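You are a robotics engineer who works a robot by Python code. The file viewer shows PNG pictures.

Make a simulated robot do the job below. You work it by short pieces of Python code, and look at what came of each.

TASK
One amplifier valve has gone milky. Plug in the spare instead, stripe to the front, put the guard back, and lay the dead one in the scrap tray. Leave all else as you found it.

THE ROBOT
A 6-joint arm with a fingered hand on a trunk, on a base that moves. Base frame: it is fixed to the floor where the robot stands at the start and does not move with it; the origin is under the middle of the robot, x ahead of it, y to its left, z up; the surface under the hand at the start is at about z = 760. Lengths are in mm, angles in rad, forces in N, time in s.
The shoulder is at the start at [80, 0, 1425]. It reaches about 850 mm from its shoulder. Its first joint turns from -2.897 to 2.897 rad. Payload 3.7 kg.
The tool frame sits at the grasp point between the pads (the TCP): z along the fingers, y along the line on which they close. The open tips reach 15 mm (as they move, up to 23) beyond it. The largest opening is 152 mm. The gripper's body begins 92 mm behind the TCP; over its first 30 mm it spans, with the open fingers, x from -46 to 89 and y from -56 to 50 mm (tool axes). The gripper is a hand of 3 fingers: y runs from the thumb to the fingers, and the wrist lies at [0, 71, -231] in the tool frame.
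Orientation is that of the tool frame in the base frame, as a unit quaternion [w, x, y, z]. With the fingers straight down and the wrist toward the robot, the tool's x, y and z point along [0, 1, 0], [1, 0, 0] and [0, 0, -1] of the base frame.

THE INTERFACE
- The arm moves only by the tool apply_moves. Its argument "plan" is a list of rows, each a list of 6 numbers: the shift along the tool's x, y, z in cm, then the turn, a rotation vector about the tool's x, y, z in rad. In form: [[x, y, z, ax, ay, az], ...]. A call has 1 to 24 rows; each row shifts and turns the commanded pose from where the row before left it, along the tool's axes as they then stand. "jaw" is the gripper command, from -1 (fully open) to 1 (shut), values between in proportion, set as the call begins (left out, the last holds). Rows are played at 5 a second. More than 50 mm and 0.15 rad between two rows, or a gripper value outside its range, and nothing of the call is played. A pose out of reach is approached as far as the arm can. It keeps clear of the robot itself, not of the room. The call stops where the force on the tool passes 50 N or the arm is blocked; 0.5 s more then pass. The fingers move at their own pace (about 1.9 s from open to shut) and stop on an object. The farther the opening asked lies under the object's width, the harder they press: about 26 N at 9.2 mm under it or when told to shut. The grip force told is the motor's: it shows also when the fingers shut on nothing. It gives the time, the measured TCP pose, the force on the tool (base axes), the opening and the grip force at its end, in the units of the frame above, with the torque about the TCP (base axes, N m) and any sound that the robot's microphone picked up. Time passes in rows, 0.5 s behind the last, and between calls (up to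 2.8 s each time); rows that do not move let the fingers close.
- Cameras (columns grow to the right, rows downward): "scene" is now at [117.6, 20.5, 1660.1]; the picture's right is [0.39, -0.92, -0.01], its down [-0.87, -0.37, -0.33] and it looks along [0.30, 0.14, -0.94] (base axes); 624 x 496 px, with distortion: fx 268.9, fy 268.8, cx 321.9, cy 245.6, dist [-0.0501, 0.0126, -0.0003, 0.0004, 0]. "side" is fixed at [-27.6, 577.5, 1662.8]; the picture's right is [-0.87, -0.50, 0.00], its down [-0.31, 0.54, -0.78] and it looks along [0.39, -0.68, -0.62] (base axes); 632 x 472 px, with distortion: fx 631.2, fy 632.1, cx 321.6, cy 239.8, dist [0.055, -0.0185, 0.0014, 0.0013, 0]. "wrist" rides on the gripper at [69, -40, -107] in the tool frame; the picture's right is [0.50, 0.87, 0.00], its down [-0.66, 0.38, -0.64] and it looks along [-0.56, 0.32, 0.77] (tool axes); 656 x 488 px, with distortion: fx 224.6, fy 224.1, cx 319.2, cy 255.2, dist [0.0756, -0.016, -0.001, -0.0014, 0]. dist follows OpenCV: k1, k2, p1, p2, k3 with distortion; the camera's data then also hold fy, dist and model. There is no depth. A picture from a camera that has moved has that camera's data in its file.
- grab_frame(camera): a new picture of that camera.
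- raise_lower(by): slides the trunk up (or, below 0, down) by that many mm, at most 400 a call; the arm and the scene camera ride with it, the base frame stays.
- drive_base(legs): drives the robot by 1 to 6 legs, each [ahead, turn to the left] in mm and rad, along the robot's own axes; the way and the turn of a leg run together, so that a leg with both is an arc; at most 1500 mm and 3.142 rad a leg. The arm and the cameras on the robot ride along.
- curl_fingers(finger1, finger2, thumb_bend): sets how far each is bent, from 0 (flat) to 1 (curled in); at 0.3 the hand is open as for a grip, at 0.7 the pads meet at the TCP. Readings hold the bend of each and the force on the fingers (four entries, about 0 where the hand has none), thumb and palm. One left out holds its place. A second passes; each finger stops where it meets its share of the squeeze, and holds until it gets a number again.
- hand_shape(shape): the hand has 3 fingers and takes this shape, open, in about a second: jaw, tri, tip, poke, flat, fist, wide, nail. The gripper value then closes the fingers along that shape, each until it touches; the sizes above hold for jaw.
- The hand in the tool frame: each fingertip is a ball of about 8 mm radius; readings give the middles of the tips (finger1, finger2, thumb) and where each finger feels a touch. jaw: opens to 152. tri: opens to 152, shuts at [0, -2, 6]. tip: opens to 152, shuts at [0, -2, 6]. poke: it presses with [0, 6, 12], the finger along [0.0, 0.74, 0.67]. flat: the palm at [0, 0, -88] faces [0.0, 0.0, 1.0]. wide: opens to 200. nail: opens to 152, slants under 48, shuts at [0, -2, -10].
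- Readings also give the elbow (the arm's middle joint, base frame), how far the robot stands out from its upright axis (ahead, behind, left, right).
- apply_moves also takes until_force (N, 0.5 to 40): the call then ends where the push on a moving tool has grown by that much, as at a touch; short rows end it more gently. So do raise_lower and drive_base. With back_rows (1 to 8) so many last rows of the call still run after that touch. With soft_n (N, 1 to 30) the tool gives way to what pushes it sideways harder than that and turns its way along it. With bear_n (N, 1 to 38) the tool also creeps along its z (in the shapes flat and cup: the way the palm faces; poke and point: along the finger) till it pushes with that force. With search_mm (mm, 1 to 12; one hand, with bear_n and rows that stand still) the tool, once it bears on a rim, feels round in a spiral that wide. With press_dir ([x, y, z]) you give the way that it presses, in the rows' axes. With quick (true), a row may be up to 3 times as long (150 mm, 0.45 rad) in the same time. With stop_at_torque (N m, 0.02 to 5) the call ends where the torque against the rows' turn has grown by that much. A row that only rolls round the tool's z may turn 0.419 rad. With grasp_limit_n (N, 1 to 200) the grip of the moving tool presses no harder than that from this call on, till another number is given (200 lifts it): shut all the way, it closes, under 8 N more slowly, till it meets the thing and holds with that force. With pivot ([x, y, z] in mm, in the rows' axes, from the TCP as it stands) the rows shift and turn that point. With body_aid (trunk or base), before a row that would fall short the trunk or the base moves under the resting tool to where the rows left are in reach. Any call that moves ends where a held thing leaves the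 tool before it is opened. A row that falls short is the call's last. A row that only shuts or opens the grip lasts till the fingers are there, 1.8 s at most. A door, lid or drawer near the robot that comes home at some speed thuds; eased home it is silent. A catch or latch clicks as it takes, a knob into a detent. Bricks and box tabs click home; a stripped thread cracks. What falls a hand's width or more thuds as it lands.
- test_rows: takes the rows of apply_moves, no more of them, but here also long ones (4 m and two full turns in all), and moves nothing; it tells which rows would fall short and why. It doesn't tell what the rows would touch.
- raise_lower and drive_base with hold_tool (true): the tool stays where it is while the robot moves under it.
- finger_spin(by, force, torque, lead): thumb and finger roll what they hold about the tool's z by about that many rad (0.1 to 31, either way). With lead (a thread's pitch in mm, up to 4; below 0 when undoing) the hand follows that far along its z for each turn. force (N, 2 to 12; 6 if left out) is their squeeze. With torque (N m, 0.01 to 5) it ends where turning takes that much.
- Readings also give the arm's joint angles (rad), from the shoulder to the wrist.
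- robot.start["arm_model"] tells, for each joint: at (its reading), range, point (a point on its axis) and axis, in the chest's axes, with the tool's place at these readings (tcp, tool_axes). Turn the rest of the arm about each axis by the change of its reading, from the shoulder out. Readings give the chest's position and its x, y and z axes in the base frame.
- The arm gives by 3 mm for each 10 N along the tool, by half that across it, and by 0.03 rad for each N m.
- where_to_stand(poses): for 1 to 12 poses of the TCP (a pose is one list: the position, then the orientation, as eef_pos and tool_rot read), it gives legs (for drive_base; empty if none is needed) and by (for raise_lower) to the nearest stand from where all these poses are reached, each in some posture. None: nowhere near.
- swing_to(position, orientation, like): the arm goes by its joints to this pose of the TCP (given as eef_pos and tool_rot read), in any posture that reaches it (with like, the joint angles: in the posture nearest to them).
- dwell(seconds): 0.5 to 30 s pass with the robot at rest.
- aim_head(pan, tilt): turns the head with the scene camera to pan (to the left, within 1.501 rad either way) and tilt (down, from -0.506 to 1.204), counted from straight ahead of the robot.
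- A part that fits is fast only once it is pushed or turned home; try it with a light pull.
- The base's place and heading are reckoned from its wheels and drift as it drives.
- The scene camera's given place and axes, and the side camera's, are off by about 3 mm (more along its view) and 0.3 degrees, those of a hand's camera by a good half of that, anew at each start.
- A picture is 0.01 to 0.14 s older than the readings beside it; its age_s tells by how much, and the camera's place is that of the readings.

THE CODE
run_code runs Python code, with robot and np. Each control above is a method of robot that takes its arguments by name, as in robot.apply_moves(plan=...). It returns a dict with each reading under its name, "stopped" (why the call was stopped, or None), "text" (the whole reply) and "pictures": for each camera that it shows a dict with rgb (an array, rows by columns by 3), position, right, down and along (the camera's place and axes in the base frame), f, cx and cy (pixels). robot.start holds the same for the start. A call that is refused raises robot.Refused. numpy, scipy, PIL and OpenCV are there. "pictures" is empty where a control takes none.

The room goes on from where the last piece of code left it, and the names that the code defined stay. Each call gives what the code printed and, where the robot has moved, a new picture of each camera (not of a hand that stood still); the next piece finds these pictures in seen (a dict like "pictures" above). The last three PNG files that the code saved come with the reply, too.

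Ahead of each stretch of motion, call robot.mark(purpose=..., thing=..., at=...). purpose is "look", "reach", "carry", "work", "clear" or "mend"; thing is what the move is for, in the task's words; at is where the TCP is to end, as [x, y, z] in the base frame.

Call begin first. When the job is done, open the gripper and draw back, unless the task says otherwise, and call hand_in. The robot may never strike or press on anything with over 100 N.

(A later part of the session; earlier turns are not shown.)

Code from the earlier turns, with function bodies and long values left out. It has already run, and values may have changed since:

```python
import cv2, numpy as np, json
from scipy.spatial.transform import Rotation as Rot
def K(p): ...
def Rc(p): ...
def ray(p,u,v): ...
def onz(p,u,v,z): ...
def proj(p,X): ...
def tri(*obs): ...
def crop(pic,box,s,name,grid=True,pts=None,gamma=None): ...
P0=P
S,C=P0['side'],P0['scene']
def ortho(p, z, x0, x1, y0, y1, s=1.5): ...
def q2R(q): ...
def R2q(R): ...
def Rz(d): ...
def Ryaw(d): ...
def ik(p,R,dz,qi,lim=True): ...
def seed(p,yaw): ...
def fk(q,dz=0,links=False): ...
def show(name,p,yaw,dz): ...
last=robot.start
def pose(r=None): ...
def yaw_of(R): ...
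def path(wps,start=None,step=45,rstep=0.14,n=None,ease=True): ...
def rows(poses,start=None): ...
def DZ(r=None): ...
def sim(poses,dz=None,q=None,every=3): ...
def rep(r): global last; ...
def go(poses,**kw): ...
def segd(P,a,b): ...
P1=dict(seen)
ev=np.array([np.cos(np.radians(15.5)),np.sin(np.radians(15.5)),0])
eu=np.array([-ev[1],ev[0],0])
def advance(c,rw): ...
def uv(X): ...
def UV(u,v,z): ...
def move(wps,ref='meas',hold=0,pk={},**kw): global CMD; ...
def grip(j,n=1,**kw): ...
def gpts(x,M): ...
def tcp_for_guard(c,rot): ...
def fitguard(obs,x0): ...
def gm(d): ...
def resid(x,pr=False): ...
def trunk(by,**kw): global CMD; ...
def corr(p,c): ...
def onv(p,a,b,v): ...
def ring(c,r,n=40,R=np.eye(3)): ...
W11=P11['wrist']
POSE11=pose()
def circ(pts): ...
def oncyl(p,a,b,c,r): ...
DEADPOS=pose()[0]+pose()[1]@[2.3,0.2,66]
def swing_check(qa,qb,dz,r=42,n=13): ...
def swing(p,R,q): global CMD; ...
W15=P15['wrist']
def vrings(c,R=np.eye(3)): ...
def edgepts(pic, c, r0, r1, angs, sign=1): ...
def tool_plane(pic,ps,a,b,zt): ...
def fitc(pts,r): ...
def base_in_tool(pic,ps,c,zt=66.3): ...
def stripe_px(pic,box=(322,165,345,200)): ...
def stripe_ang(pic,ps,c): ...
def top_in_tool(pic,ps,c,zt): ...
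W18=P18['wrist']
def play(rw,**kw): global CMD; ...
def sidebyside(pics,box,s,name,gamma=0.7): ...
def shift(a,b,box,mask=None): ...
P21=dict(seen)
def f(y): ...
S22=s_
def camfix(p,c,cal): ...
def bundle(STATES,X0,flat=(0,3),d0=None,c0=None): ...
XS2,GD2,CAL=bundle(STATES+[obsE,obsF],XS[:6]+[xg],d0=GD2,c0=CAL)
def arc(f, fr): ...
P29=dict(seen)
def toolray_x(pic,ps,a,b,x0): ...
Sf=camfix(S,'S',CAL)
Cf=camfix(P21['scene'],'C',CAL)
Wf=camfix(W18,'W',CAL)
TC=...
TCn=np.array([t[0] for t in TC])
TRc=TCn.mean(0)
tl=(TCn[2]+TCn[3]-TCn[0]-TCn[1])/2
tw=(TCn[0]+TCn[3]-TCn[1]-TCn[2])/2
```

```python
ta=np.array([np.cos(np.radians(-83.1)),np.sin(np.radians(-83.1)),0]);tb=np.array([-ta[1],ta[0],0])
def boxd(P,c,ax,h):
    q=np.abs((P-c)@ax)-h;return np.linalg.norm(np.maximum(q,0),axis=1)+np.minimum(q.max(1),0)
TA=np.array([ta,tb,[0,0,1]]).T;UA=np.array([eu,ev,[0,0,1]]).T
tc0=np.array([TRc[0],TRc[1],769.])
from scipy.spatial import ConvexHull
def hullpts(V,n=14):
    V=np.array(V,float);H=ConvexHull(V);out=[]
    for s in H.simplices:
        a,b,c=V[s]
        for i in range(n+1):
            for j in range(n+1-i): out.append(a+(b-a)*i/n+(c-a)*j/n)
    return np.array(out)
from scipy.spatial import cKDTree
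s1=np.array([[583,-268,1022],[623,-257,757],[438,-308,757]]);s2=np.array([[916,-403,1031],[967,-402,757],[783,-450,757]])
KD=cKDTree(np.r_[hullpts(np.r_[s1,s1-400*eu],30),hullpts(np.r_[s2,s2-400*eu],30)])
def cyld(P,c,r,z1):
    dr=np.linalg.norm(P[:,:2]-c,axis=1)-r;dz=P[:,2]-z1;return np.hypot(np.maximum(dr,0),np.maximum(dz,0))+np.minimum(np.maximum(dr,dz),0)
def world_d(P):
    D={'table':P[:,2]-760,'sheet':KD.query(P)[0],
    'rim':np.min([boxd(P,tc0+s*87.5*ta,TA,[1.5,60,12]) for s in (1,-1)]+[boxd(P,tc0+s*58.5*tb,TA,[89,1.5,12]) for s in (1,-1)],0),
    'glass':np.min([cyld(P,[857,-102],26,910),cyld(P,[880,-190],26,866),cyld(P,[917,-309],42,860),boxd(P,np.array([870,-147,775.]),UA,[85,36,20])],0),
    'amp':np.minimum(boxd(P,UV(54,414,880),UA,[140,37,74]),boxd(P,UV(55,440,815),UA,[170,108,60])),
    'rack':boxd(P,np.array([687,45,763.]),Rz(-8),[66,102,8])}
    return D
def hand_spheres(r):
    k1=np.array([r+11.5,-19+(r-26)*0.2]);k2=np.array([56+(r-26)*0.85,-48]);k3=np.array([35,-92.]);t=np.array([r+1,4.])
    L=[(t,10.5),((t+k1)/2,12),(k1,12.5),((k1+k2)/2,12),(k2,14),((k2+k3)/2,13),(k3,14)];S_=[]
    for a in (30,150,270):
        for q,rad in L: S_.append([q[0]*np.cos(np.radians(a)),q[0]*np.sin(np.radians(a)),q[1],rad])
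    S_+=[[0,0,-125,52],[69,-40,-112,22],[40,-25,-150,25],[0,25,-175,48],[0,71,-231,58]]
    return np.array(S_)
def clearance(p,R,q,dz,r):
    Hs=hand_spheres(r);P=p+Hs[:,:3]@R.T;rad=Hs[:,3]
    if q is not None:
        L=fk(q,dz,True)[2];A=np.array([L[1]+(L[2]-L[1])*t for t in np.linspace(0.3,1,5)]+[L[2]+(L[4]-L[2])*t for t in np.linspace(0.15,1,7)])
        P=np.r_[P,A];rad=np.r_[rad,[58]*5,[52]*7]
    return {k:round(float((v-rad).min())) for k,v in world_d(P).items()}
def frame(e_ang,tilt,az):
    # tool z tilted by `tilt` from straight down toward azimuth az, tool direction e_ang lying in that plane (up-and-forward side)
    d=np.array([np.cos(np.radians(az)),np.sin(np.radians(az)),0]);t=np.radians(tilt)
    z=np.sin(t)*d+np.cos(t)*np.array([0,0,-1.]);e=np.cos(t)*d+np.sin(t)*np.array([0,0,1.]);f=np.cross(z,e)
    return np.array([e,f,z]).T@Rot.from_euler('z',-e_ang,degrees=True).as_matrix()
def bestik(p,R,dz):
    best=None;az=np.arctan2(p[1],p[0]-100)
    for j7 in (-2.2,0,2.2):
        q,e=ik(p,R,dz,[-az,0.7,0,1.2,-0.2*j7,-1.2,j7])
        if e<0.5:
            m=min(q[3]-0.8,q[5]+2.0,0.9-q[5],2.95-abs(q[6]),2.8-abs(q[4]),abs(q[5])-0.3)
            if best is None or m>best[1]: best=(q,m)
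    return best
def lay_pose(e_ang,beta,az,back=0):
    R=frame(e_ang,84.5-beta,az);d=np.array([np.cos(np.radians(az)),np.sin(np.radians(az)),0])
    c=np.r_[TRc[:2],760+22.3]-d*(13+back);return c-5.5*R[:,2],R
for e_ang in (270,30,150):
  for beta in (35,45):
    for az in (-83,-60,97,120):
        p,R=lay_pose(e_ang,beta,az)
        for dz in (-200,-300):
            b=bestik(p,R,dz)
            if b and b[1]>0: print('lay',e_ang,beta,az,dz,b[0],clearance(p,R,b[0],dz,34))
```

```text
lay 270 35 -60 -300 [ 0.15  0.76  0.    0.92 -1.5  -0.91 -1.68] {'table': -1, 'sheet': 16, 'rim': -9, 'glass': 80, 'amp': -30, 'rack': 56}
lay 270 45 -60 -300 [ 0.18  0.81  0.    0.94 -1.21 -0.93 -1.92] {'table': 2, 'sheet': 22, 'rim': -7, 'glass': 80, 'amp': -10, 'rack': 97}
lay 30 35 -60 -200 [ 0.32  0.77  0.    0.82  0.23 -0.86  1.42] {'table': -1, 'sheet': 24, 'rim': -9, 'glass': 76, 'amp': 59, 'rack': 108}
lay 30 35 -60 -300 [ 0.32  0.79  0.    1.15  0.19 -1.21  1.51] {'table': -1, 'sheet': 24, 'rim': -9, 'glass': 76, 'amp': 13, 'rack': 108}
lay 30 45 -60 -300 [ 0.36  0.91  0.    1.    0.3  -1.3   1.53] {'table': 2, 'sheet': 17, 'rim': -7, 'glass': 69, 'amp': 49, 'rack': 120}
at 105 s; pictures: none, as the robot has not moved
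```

```python
def lay_pose(e_ang,beta,az,da=0,db=0,res=0):
    R=frame(e_ang,84.5-beta-res,az);d=np.array([np.cos(np.radians(az)),np.sin(np.radians(az)),0])
    c=np.r_[TRc[:2],760+22.3+60*np.radians(res)]+da*ta+db*tb;return c-5.5*R[:,2],R,c,d
out=[]
for beta in (38,45):
  for res in (0,5):
    for az in (-83,-76,-70,-63):
      for da in (-30,-15,0):
        for db in (-10,-5,0,5):
            p,R,c,d=lay_pose(30,beta,az,da,db,res)
            V=np.array([c+d*68,c+d*52,c,c-d*35]);vm=(world_d(V)['rim']-[10,17,23,15]).min()
            cl=clearance(p,R,None,0,35)
            if min(cl['rim'],cl['table'])<1 or vm<6: continue
            for dz in (-240,-290):
                q,e=ik(p,R,dz,[0.3,0.8,0,1,0.2,-1,1.5])
                if e<0.5 and q[3]>0.83:
                    cl=clearance(p,R,q,dz,35);out.append((min(cl['rim'],cl['table'],cl['sheet']/3,cl['amp']/3),beta,res,az,da,db,dz,q,cl,round(vm)))
out.sort(key=lambda o:-o[0])
for o in out[:14]: print(o)
print()
for beta in (38,45):
  for az in range(-180,180,20):
    R=frame(30,-beta,az);p=DEADPOS+[0,0,60.5]-5.5*R[:,2]
    for dz in (-170,-270):
        b=bestik(p,R,dz)
        if b and b[1]>0: print('pick',beta,az,dz,R[:,2],b[0],clearance(p,R,b[0],dz,40))
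```

```text
(5, 38, 5, -76, -30, 5, -290, array([ 0.25,  0.97,  0.  ,  0.85,  0.04, -1.13,  1.9 ]), {'table': 6, 'sheet': 60, 'rim': 5, 'glass': 48, 'amp': 37, 'rack': 104}, 7)
(5, 38, 5, -70, -30, 5, -290, array([ 0.27,  0.93,  0.  ,  0.93,  0.12, -1.18,  1.77]), {'table': 6, 'sheet': 52, 'rim': 5, 'glass': 54, 'amp': 41, 'rack': 106}, 8)
(5, 38, 5, -70, -15, 5, -290, array([ 0.3 ,  0.95,  0.  ,  0.87,  0.14, -1.15,  1.74]), {'table': 6, 'sheet': 45, 'rim': 5, 'glass': 52, 'amp': 50, 'rack': 117}, 22)
(5, 45, 5, -63, -30, 5, -290, array([ 0.34,  0.99,  0.  ,  0.86,  0.31, -1.28,  1.62]), {'table': 8, 'sheet': 36, 'rim': 5, 'glass': 58, 'amp': 63, 'rack': 109}, 9)
(4, 45, 5, -70, -30, 0, -290, array([ 0.31,  0.99,  0.  ,  0.86,  0.23, -1.24,  1.76]), {'table': 8, 'sheet': 47, 'rim': 4, 'glass': 56, 'amp': 57, 'rack': 113}, 8)
(3, 38, 5, -76, -30, 0, -290, array([ 0.26,  0.94,  0.  ,  0.9 ,  0.04, -1.15,  1.89]), {'table': 6, 'sheet': 56, 'rim': 3, 'glass': 52, 'amp': 36, 'rack': 105}, 7)
(3, 38, 5, -76, -15, 0, -290, array([ 0.28,  0.97,  0.  ,  0.84,  0.06, -1.12,  1.87]), {'table': 6, 'sheet': 48, 'rim': 3, 'glass': 51, 'amp': 45, 'rack': 115}, 22)
(3, 38, 5, -63, -15, 5, -290, array([ 0.33,  0.92,  0.  ,  0.94,  0.24, -1.21,  1.59]), {'table': 6, 'sheet': 36, 'rim': 3, 'glass': 60, 'amp': 52, 'rack': 118}, 18)
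(3, 38, 5, -63, 0, 5, -290, array([ 0.35,  0.95,  0.  ,  0.87,  0.25, -1.19,  1.55]), {'table': 6, 'sheet': 24, 'rim': 3, 'glass': 60, 'amp': 65, 'rack': 132}, 13)
(2, 38, 5, -63, -30, 5, -240, array([ 0.3 ,  0.87,  0.  ,  0.86,  0.23, -1.08,  1.58]), {'table': 6, 'sheet': 44, 'rim': 2, 'glass': 62, 'amp': 52, 'rack': 104}, 9)
(2, 38, 5, -63, -30, 5, -290, array([ 0.3 ,  0.89,  0.  ,  1.  ,  0.22, -1.24,  1.62]), {'table': 6, 'sheet': 44, 'rim': 2, 'glass': 62, 'amp': 40, 'rack': 104}, 9)
(2, 45, 5, -76, -30, -5, -290, array([ 0.3 ,  0.99,  0.  ,  0.85,  0.16, -1.22,  1.88]), {'table': 8, 'sheet': 52, 'rim': 2, 'glass': 57, 'amp': 52, 'rack': 118}, 7)
(2, 45, 5, -63, -30, 0, -290, array([ 0.34,  0.96,  0.  ,  0.9 ,  0.31, -1.3 ,  1.63]), {'table': 8, 'sheet': 33, 'rim': 2, 'glass': 62, 'amp': 62, 'rack': 108}, 9)
(2, 45, 5, -63, -15, 0, -290, array([ 0.36,  1.  ,  0.  ,  0.83,  0.32, -1.27,  1.59]), {'table': 8, 'sheet': 21, 'rim': 2, 'glass': 62, 'amp': 70, 'rack': 123}, 23)

pick 38 -180 -170 [ 0.62  0.   -0.79] [-0.23  0.48  0.    1.35 -0.93 -1.08 -1.51] {'table': 36, 'sheet': 211, 'rim': 194, 'glass': 113, 'amp': -28, 'rack': 25}
pick 38 -180 -270 [ 0.62  0.   -0.79] [-0.23  0.57  0.    1.58 -0.83 -1.29 -1.78] {'table': 36, 'sheet': 211, 'rim': 194, 'glass': 113, 'amp': -74, 'rack': 25}
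pick 38 -160 -170 [ 0.58  0.21 -0.79] [-0.09  0.42  0.    1.46 -0.52 -0.8  -1.98] {'table': 36, 'sheet': 183, 'rim': 164, 'glass': 111, 'amp': -33, 'rack': 25}
pick 38 -160 -270 [ 0.58  0.21 -0.79] [-0.09  0.52  0.    1.69 -0.41 -1.1  -2.16] {'table': 36, 'sheet': 183, 'rim': 164, 'glass': 111, 'amp': -56, 'rack': 25}
pick 38 -140 -170 [ 0.47  0.4  -0.79] [ 0.05  0.45  0.    1.4   0.14 -0.69 -2.67] {'table': 36, 'sheet': 176, 'rim': 146, 'glass': 102, 'amp': -9, 'rack': 25}
pick 38 -140 -270 [ 0.47  0.4  -0.79] [ 0.05  0.55  0.    1.63  0.11 -1.01 -2.61] {'table': 36, 'sheet': 176, 'rim': 146, 'glass': 102, 'amp': -30, 'rack': 25}
pick 38 -100 -270 [ 0.11  0.61 -0.79] [ 0.22  0.84  0.    1.06  0.95 -1.19  2.76] {'table': 36, 'sheet': 93, 'rim': 143, 'glass': 46, 'amp': 24, 'rack': 25}
pick 38 140 -270 [ 0.47 -0.4  -0.79] [-0.37  0.93  0.    0.88 -1.19 -1.79 -1.09] {'table': 36, 'sheet': 256, 'rim': 198, 'glass': 130, 'amp': -38, 'rack': 25}
pick 38 160 -170 [ 0.58 -0.21 -0.79] [-0.32  0.65  0.    1.06 -1.13 -1.4  -1.16] {'table': 36, 'sheet': 249, 'rim': 195, 'glass': 120, 'amp': -8, 'rack': 25}
pick 38 160 -270 [ 0.58 -0.21 -0.79] [-0.32  0.7   0.    1.33 -1.1  -1.54 -1.45] {'table': 36, 'sheet': 249, 'rim': 195, 'glass': 120, 'amp': -68, 'rack': 25}
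pick 45 -180 -170 [ 0.71  0.   -0.71] [-0.24  0.42  0.    1.37 -1.04 -1.   -1.35] {'table': 32, 'sheet': 210, 'rim': 189, 'glass': 114, 'amp': -43, 'rack': 21}
pick 45 -180 -270 [ 0.71  0.   -0.71] [-0.24  0.5   0.    1.63 -0.89 -1.19 -1.66] {'table': 32, 'sheet': 210, 'rim': 189, 'glass': 114, 'amp': -74, 'rack': 21}
pick 45 -160 -170 [ 0.66  0.24 -0.71] [-0.08  0.36  0.    1.47 -0.57 -0.66 -1.85] {'table': 32, 'sheet': 179, 'rim': 155, 'glass': 112, 'amp': -45, 'rack': 21}
pick 45 -160 -270 [ 0.66  0.24 -0.71] [-0.08  0.44  0.    1.73 -0.42 -0.96 -2.08] {'table': 32, 'sheet': 179, 'rim': 155, 'glass': 112, 'amp': -50, 'rack': 21}
pick 45 -140 -170 [ 0.54  0.45 -0.71] [ 0.08  0.4   0.    1.4   0.28 -0.55 -2.73] {'table': 32, 'sheet': 169, 'rim': 134, 'glass': 103, 'amp': -8, 'rack': 21}
pick 45 -140 -270 [ 0.54  0.45 -0.71] [ 0.08  0.48  0.    1.66  0.19 -0.88 -2.61] {'table': 32, 'sheet': 169, 'rim': 134, 'glass': 103, 'amp': -29, 'rack': 21}
pick 45 -120 -170 [ 0.35  0.61 -0.71] [ 0.2   0.56  0.    1.14  0.96 -0.74  2.82] {'table': 32, 'sheet': 113, 'rim': 125, 'glass': 89, 'amp': 29, 'rack': 21}
pick 45 -100 -270 [ 0.12  0.7  -0.71] [ 0.26  0.83  0.    0.99  1.1  -1.15  2.7 ] {'table': 32, 'sheet': 72, 'rim': 128, 'glass': 46, 'amp': 31, 'rack': 21}
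pick 45 140 -270 [ 0.54 -0.45 -0.71] [-0.39  0.88  0.    0.89 -1.29 -1.77 -1.  ] {'table': 32, 'sheet': 259, 'rim': 200, 'glass': 133, 'amp': -52, 'rack': 21}
pick 45 160 -170 [ 0.66 -0.24 -0.71] [-0.35  0.59  0.    1.08 -1.23 -1.36 -1.02] {'table': 32, 'sheet': 249, 'rim': 196, 'glass': 122, 'amp': -25, 'rack': 21}
pick 45 160 -270 [ 0.66 -0.24 -0.71] [-0.35  0.64  0.    1.37 -1.18 -1.48 -1.35] {'table': 32, 'sheet': 249, 'rim': 196, 'glass': 122, 'amp': -76, 'rack': 21}
at 105 s; pictures: none, as the robot has not moved
```

```python
BETA=40
for az in (-95,-102,-108):
  for dz in (-260,-285):
    R=frame(30,-BETA,az);p=DEADPOS+[0,0,60.5]-5.5*R[:,2]
    q,e=ik(p,R,dz,[0.22,0.84,0,1.06,0.95,-1.19,2.7]);print('pick',az,dz,q,round(e,1),clearance(p,R,q,dz,50))
for dz in (-260,-285):
    p,R,c,d=lay_pose(30,BETA,-70,-22,4,4);q,e=ik(p,R,dz,[0.3,0.8,0,1,0.2,-1,1.5]);print('lay',dz,q,round(e,1),clearance(p,R,q,dz,35))
RPK=frame(30,-BETA,-98);PPK=DEADPOS+[0,0,60.5]-5.5*RPK[:,2]
ph=PPK+[0,0,296];qh,e=ik(ph,RPK,21,[0.22,0.84,0,1.06,0.95,-1.19,2.7]);print(qh,e)
p1=UV(50,425,1010);R1=Ryaw(190);q1,e=ik(p1,R1,21,np.array(last['joint angles']));print(q1,e)
for s in np.linspace(0,1,13):
    q=q1+(qh-q1)*s;p,R=fk(q,21);print(round(s,2),p.round(),R[:,2],'off line',segd(p[None],p1,ph).round(),clearance(p,R,q,21,50))
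```

```text
pick -95 -260 [ 0.24  0.9   0.    0.87  1.07 -1.2   2.59] 0.0 {'table': 29, 'sheet': 84, 'rim': 135, 'glass': 38, 'amp': 33, 'rack': 18}
pick -95 -285 [ 0.24  0.92  0.    0.94  1.04 -1.24  2.67] 0.0 {'table': 29, 'sheet': 84, 'rim': 135, 'glass': 38, 'amp': 31, 'rack': 18}
pick -102 -260 [ 0.23  0.81  0.    1.07  0.97 -1.14  2.76] 0.0 {'table': 29, 'sheet': 88, 'rim': 138, 'glass': 50, 'amp': 26, 'rack': 18}
pick -102 -285 [ 0.23  0.83  0.    1.13  0.95 -1.19  2.83] 0.0 {'table': 29, 'sheet': 88, 'rim': 138, 'glass': 50, 'amp': 13, 'rack': 18}
pick -108 -260 [ 0.22  0.74  0.    1.2   0.88 -1.1   2.9 ] 0.0 {'table': 29, 'sheet': 97, 'rim': 136, 'glass': 61, 'amp': 9, 'rack': 18}
pick -108 -285 [ 0.22  0.76  0.    1.26  0.85 -1.14  2.96] 0.0 {'table': 29, 'sheet': 97, 'rim': 136, 'glass': 61, 'amp': -6, 'rack': 18}
lay -260 [ 0.29  0.93  0.    0.8   0.16 -1.08  1.73] 0.0 {'table': 5, 'sheet': 47, 'rim': 4, 'glass': 53, 'amp': 51, 'rack': 113}
lay -285 [ 0.29  0.94  0.    0.88  0.15 -1.16  1.75] 0.0 {'table': 5, 'sheet': 47, 'rim': 4, 'glass': 53, 'amp': 48, 'rack': 113}
[ 0.24  0.84  0.    1.06  1.01 -1.22  2.74] 3.545583331035128e-13
[-0.61  0.02  0.    2.24 -0.28 -1.58 -2.82] 7.076768593581052e-13
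0.0 [ 396.  162. 1010.] [ 0.  0. -1.] off line [0.] {'table': 235, 'sheet': 383, 'rim': 473, 'glass': 458, 'amp': 41, 'rack': 292}
0.08 [ 420.  218. 1014.] [-0.04  0.35 -0.93] off line [61.] {'table': 227, 'sheet': 382, 'rim': 467, 'glass': 444, 'amp': 33, 'rack': 281}
0.17 [ 462.  261. 1036.] [ 0.04  0.65 -0.76] off line [118.] {'table': 246, 'sheet': 397, 'rim': 465, 'glass': 429, 'amp': 54, 'rack': 279}
0.25 [ 520.  282. 1069.] [ 0.23  0.82 -0.52] off line [160.] {'table': 265, 'sheet': 406, 'rim': 478, 'glass': 411, 'amp': 93, 'rack': 278}
0.33 [ 587.  274. 1102.] [ 0.47  0.82 -0.31] off line [179.] {'table': 278, 'sheet': 395, 'rim': 478, 'glass': 392, 'amp': 115, 'rack': 275}
0.42 [ 653.  239. 1125.] [ 0.72  0.67 -0.18] off line [171.] {'table': 285, 'sheet': 373, 'rim': 471, 'glass': 372, 'amp': 159, 'rack': 277}
0.5 [ 707.  186. 1133.] [ 0.89  0.42 -0.17] off line [138.] {'table': 295, 'sheet': 351, 'rim': 455, 'glass': 324, 'amp': 161, 'rack': 285}
0.58 [ 742.  127. 1123.] [ 0.94  0.16 -0.3 ] off line [94.] {'table': 307, 'sheet': 329, 'rim': 405, 'glass': 261, 'amp': 164, 'rack': 297}
0.67 [ 755.   75. 1103.] [ 0.86 -0.03 -0.51] off line [62.] {'table': 307, 'sheet': 295, 'rim': 359, 'glass': 214, 'amp': 172, 'rack': 296}
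0.75 [ 750.   41. 1083.] [ 0.67 -0.06 -0.74] off line [60.] {'table': 281, 'sheet': 278, 'rim': 332, 'glass': 199, 'amp': 183, 'rack': 270}
0.83 [ 736.   28. 1075.] [ 0.43  0.07 -0.9 ] off line [60.] {'table': 279, 'sheet': 268, 'rim': 336, 'glass': 188, 'amp': 198, 'rack': 268}
0.92 [ 721.   30. 1090.] [ 0.22  0.33 -0.92] off line [42.] {'table': 301, 'sheet': 254, 'rim': 330, 'glass': 193, 'amp': 218, 'rack': 290}
1.0 [ 716.   36. 1131.] [ 0.09  0.64 -0.77] off line [0.] {'table': 325, 'sheet': 243, 'rim': 353, 'glass': 228, 'amp': 241, 'rack': 314}
at 105 s; pictures: none, as the robot has not moved
```

```python
p,R=pose()
move([(p+[0,0,-2.6],R)],pk=dict(n=1),hold=1)
robot.mark(purpose='clear',thing='guard',at=UV(50,425,1025).round(1).tolist())
grip(0.35,n=1)
p,R=pose()
move([(p+[0,0,30],R),(UV(50,425,1025),Ryaw(190))],pk=dict(step=25),jaw=-0.1)
s=robot.grab_frame(camera='side')['pictures']['side'];w=robot.grab_frame(camera='wrist')['pictures']['wrist'];c=robot.grab_frame(camera='scene')['pictures']['scene']
sidebyside([S,s],(160,310,285,472),5,'a.png',gamma=0.6)
sidebyside([C,c],(258,200,308,262),13,'b.png',gamma=0.6)
print('bar/rods left part',shift(S,s,(170,440,240,470)),'foot',shift(S,s,(266,372,280,388)))
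```

```text
t 105.6 stop None pos [373.1 164.6 953. ] yaw 196.1 z [0.079, -0.084, -0.993] F [-1.0, -0.2, -1.2] T [-0.01, 0.01, 0.02] w 17.5 grip 15.3 q [-0.737, -0.127, 0.0, 2.131, -0.4, -1.33, -2.768] dz 21.0
   rows 2 cmd [372.9 163.5 952.1] 196.3 snd []
t 107.4 stop None pos [373.  164.7 951.8] yaw 196.1 z [0.079, -0.084, -0.993] F [-0.4, -0.2, -0.6] T [0.01, -0.02, 0.0] w 51.5 grip 0.1 q [-0.733, -0.127, 0.0, 2.124, -0.398, -1.323, -2.768] dz 21.0
   tips [[27.4, 16.1, 5.8], [-28.8, 17.6, 5.5], [0.1, -33.2, 5.5]] [0.0, 0.0, 0.1, 0.0, 0.0, 0.1] []
t 108.9 stop None pos [ 396.1  161.8 1025.3] yaw 189.8 z [-0.007, -0.005, -1.0] F [0.0, -0.4, -1.6] T [-0.02, -0.03, -0.01] w 83.5 grip 0.0 q [-0.6, 0.047, 0.0, 2.271, -0.281, -1.651, -2.836] dz 21.0
   rows 5 cmd [ 396.4  160.6 1025.2] 190.2 snd []
bar/rods left part (0.9781, np.float64(-0.3), np.float64(-0.2)) foot (0.9958, np.float64(-0.3), np.float64(-0.2))
at 109 s; pictures: scene, wrist, side, a.png, b.png
```

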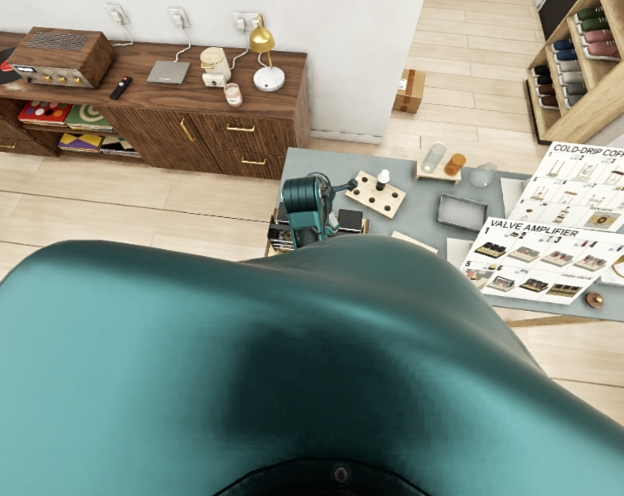

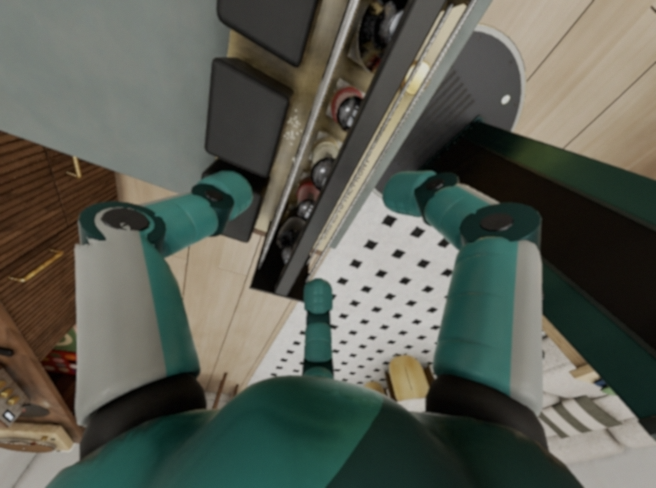

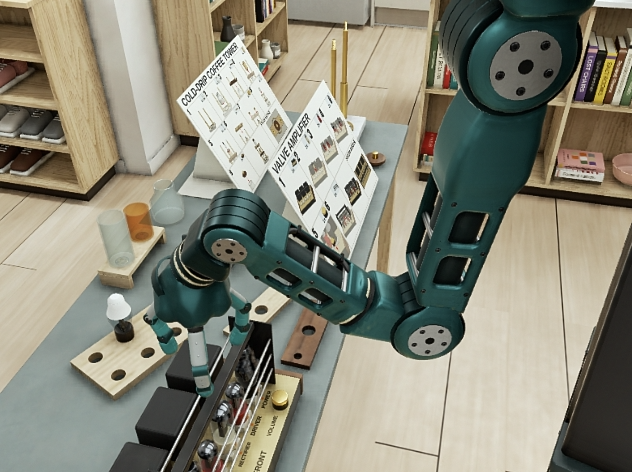

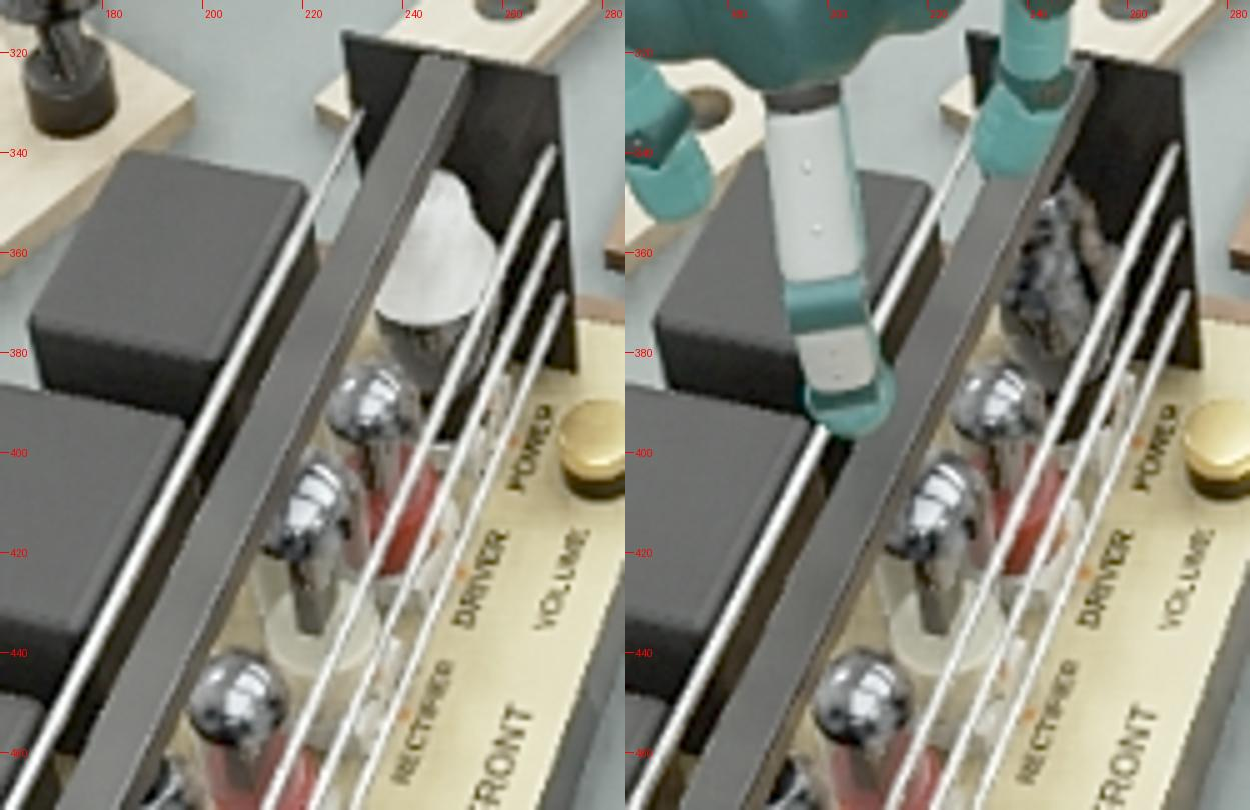

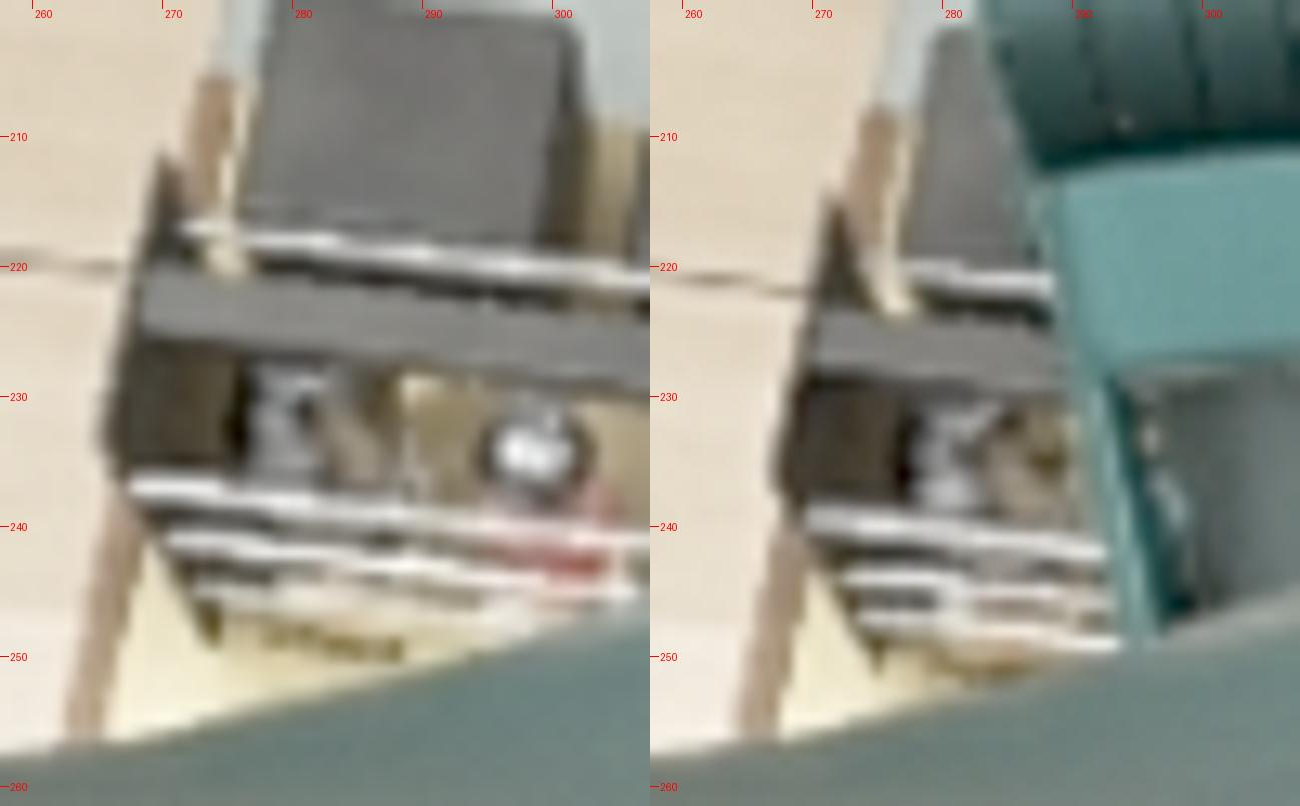

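```python
robot.mark(purpose='reach',thing='milky valve',at=PPK.round(1).tolist())
ph=PPK+[1,0,293+40];qh,e=ik(ph,RPK,21,qh);print(qh,e)
qa=np.array(last['joint angles'])
print('min clearance',min(min(clearance(*fk(qa+(qh-qa)*s,21),qa+(qh-qa)*s,21,50).values()) for s in np.linspace(0,1,25)))
try:
    swing(ph,RPK,qh);ok=True
except robot.Refused as ex:
    print('refused',ex);ok=False
if ok:
    p,R=pose();q=np.array(last['joint angles'])
    print([clearance(p+[0,0,-h],R,q,21-h,50) for h in (200,250,293)])
```

```text
[ 0.24  0.88  0.    1.13  0.98 -1.28  2.83] 1.2826763740235697e-12
min clearance 49
t 116.2 stop None pos [ 717.4   36.6 1168.2] yaw 202.3 z [0.082, 0.639, -0.765] F [0.2, 0.4, -1.0] T [0.01, 0.01, 0.0] w 83.3 grip 0.0 q [0.243, 0.885, 0.0, 1.105, 0.984, -1.278, 2.815] dz 21.0
[{'table': 162, 'sheet': 119, 'rim': 213, 'glass': 112, 'amp': 74, 'rack': 151}, {'table': 112, 'sheet': 98, 'rim': 177, 'glass': 71, 'amp': 43, 'rack': 101}, {'table': 69, 'sheet': 89, 'rim': 152, 'glass': 46, 'amp': 31, 'rack': 58}]
at 116 s; pictures: scene, wrist, side
```

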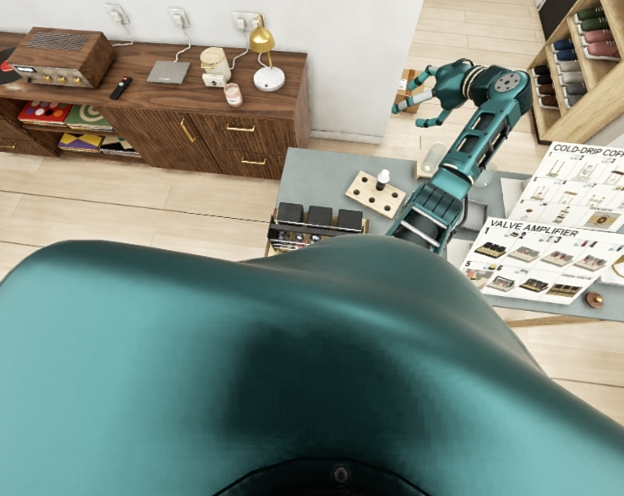

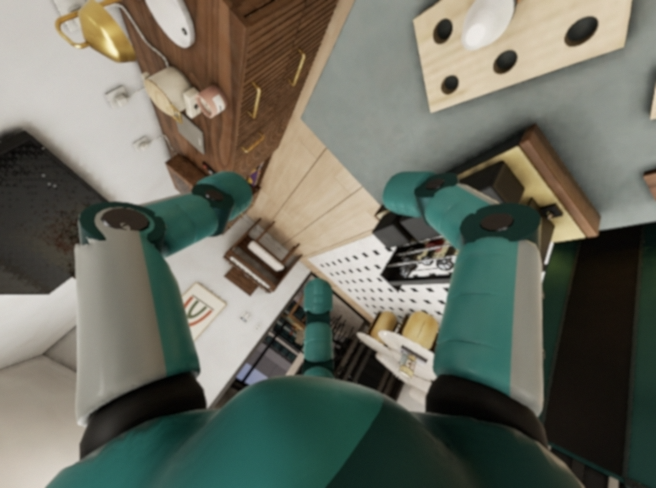

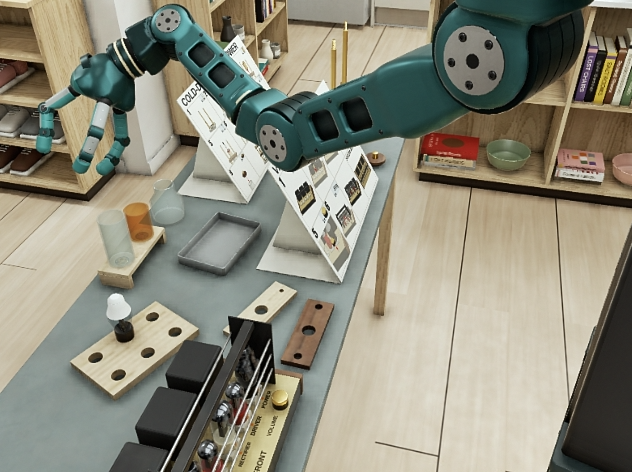

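```python
trunk(-293)
w=robot.grab_frame(camera='wrist')['pictures']['wrist'];W31=w;POSE31=pose()
pts=proj(camfix(w,'W',CAL),vrings(DEADPOS));print(pts.min(0),pts.max(0))
b=(int(pts[:,0].min())-20,max(0,int(pts[:,1].min())-20),int(pts[:,0].max())+20,int(pts[:,1].max())+20)
crop(w,b,7,'a.png',pts=pts,gamma=0.8)
```

```text
t 120.3 stop None pos [717.5  36.2 877. ] yaw 202.2 z [0.087, 0.638, -0.765] F [0.0, -0.6, -0.7] T [-0.02, 0.0, -0.01] w 83.3 grip 0.0 q [0.239, 0.906, 0.0, 1.068, 0.984, -1.262, 2.803] dz -272.0
[305.78 118.92] [417.19 251.56]
at 120 s; pictures: scene, wrist, side, a.png
```

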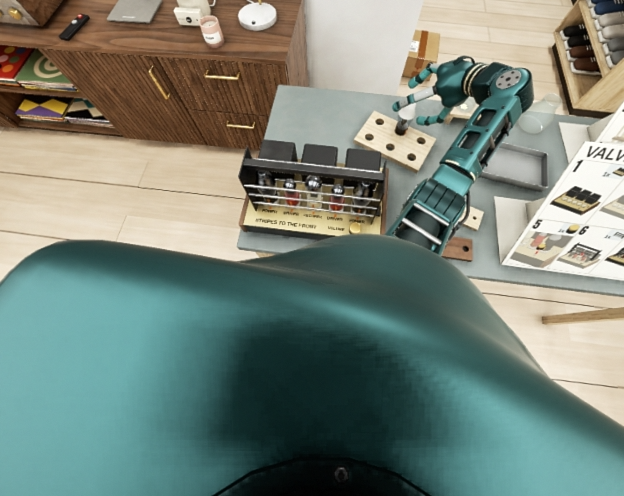

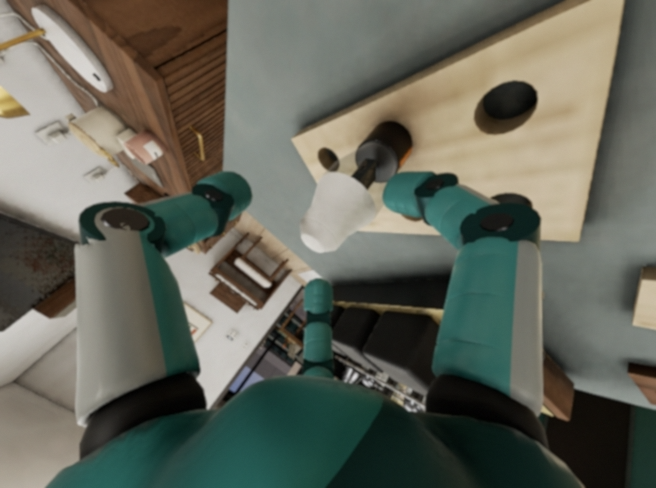

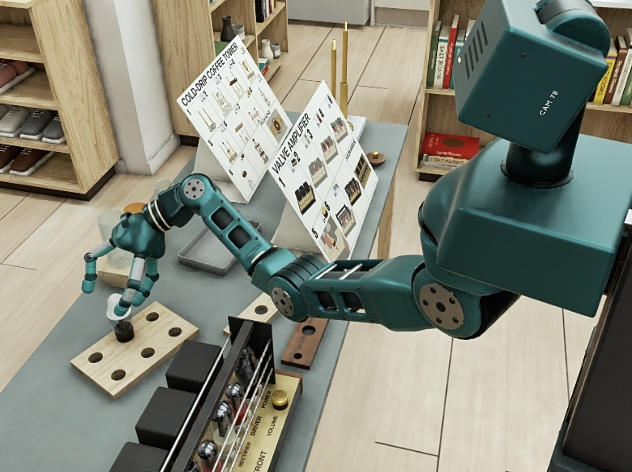

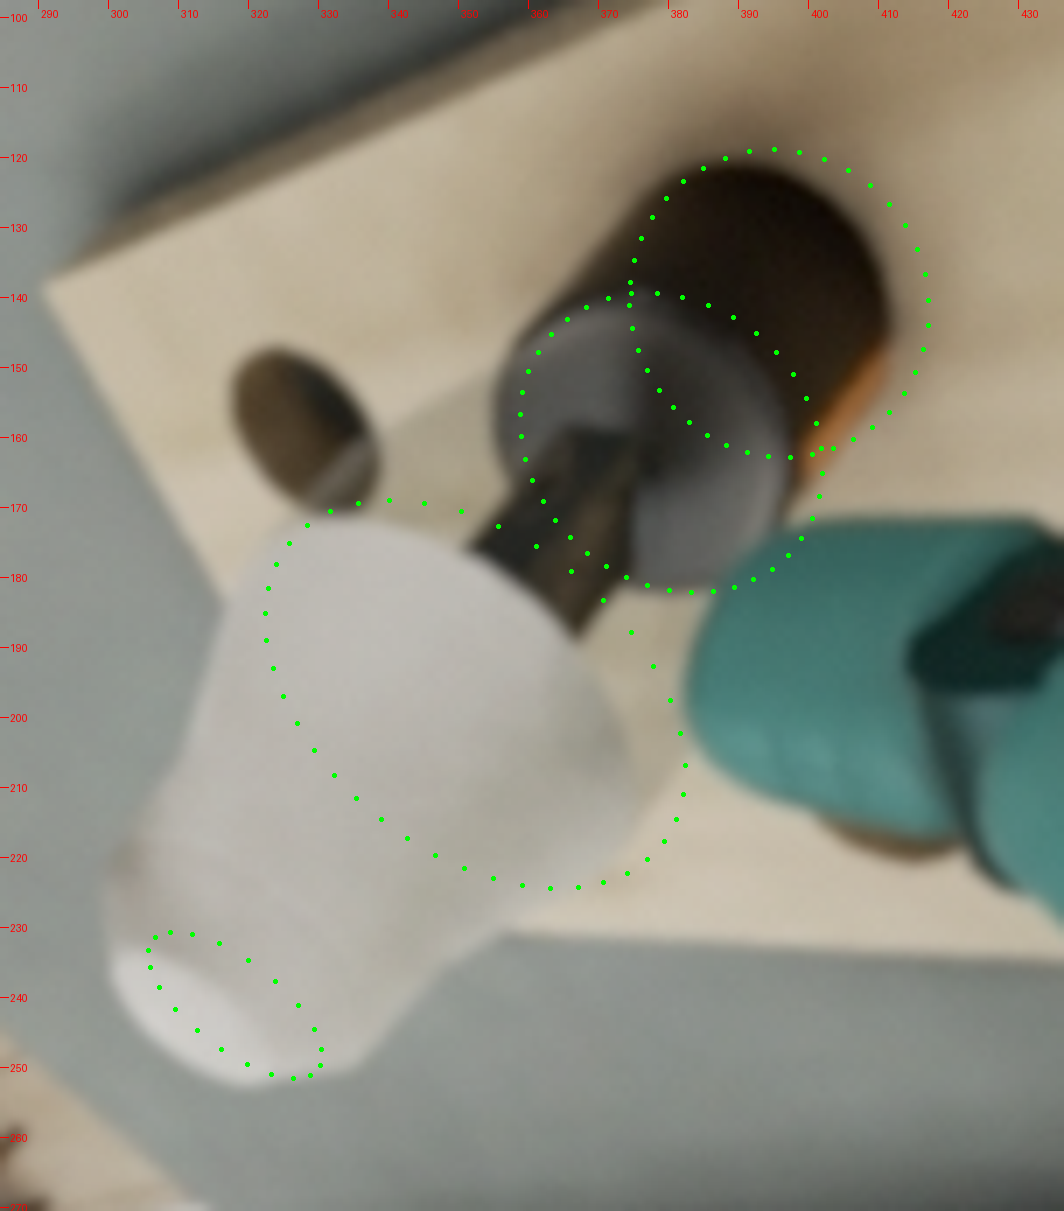

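```python
P31=dict(seen)
Wc=camfix(W31,'W',CAL)
print('top',tri((Wc,311,242),(camfix(S22,'S',CAL),115,296),(camfix(W18,'W',CAL),273.5,49.5)))
print('base top',tri((Wc,376.3,161),(camfix(S22,'S',CAL),122.3,326.8)))
for z in (770,774):
    cb,rb=circ([onz(Wc,*a,z) for a in [(390,120.5),(399,122.5),(407,129),(411.7,140),(382,123),(411.5,147)]])
    ct,rt=circ([onz(Wc,*a,z+25) for a in [(374,139.7),(361,144),(355,157),(358,167),(383,181.5),(397,166),(390,148)]]);print(z,cb,rb,ct,rt)
crop(S22,(95,285,145,350),14,'a.png');crop(W18,(240,5,315,95),10,'b.png',pts=proj(camfix(W18,'W',CAL),vrings(DEADPOS)))
```

```text
top (array([718.46,  40.01, 876.77]), [1.8894408400359155, 1.8407375903076304, 1.2887668565196986])
base top (array([718.9 ,  40.93, 795.85]), [0.5100278383875942, 0.5100278383878828])
770 [717.4   42.36] 15.987045911181387 [717.66  42.59] 16.53967943384289
774 [718.74  39.57] 15.593427273895898 [719.24  39.29] 16.058393119394577
at 120 s; pictures: a.png, b.png
```

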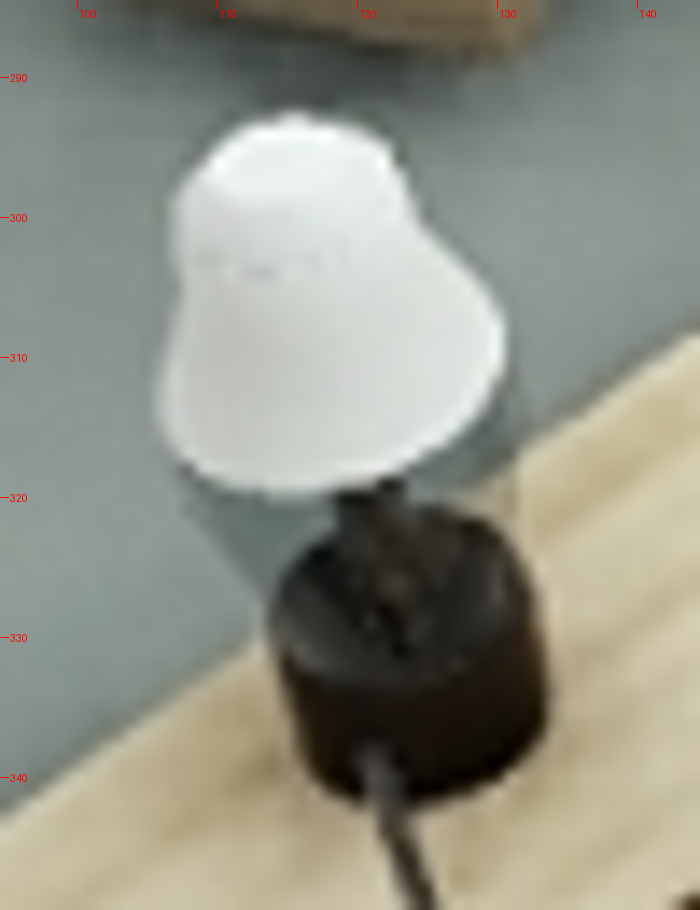

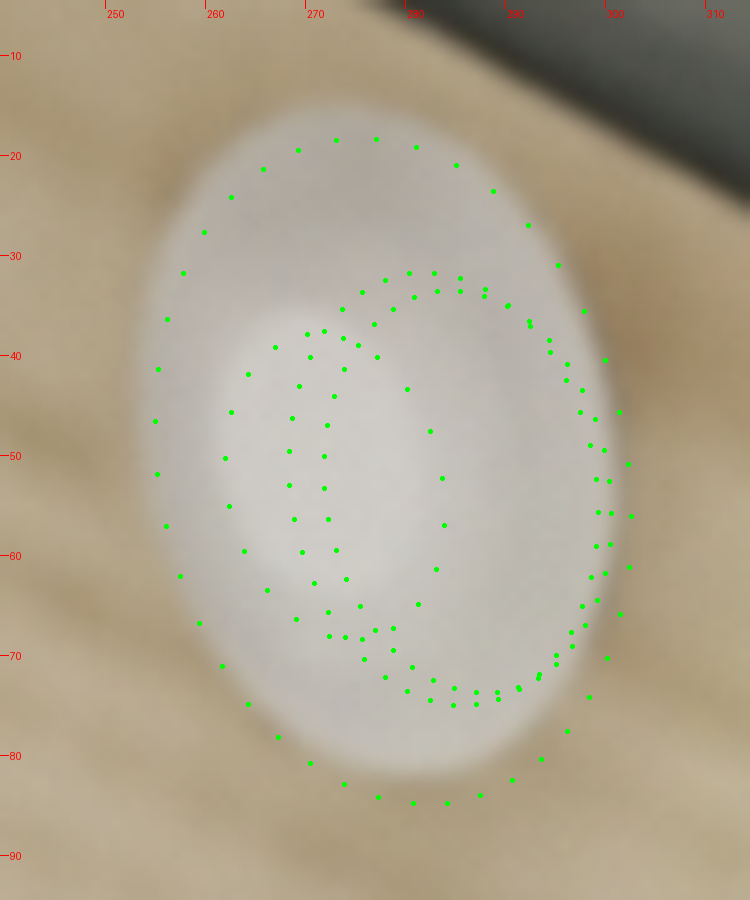

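```python
DV2=np.array([718.5,40.4,770.3]);dpk=np.array([np.cos(np.radians(-98)),np.sin(np.radians(-98)),0])
PPK=DV2+[0,0,61.5]+3*dpk-5.5*RPK[:,2]
robot.mark(purpose='reach',thing='milky valve',at=PPK.round(1).tolist())
move([(PPK+[0,0,14],RPK),(PPK,RPK)],pk=dict(step=14))
print('err',pose()[0]-PPK)
p,R=pose();e=PPK-p
move([(p+(e if np.linalg.norm(e)>1.2 else 0*e),R)],pk=dict(n=1),hold=8,jaw=1.0,grasp_limit_n=14)
print(last['fingertips'],last.get('touch'),last['finger forces'],last.get('mean force'))
s=robot.grab_frame(camera='side')['pictures']['side'];crop(s,(75,255,165,350),10,'a.png')
```

```text
t 121.5 stop None pos [717.   33.3 832.7] yaw 202.2 z [0.087, 0.638, -0.765] F [0.7, 0.0, 0.2] T [0.02, -0.06, 0.02] w 83.3 grip 0.1 q [0.244, 0.878, 0.0, 0.96, 1.028, -1.192, 2.679] dz -272.0
   rows 4 cmd [717.2  33.  835.8] 201.8 snd []
err [-0.59 -0.63 -3.31]
t 123.7 stop None pos [717.4  33.8 836.4] yaw 202.0 z [0.089, 0.636, -0.766] F [0.2, -0.6, 0.9] T [0.0, 0.02, -0.01] w 44.3 grip 14.5 q [0.241, 0.88, 0.0, 0.97, 1.023, -1.197, 2.691] dz -272.0
   rows 9 cmd [717.8  33.6 839.1] 201.8 snd []
[[26.2, 14.6, 5.8], [-26.2, 15.0, 5.0], [0.3, -28.2, 5.7]] [[20.9, 12.5, 7.3], [-20.9, 12.2, 3.0], [-1.9, -22.9, 3.7]] [9.0, 10.9, 0.0, 0.0, 10.7, 0.0] [0.13, -0.02, 0.08]
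at 124 s; pictures: scene, wrist, side, a.png
```

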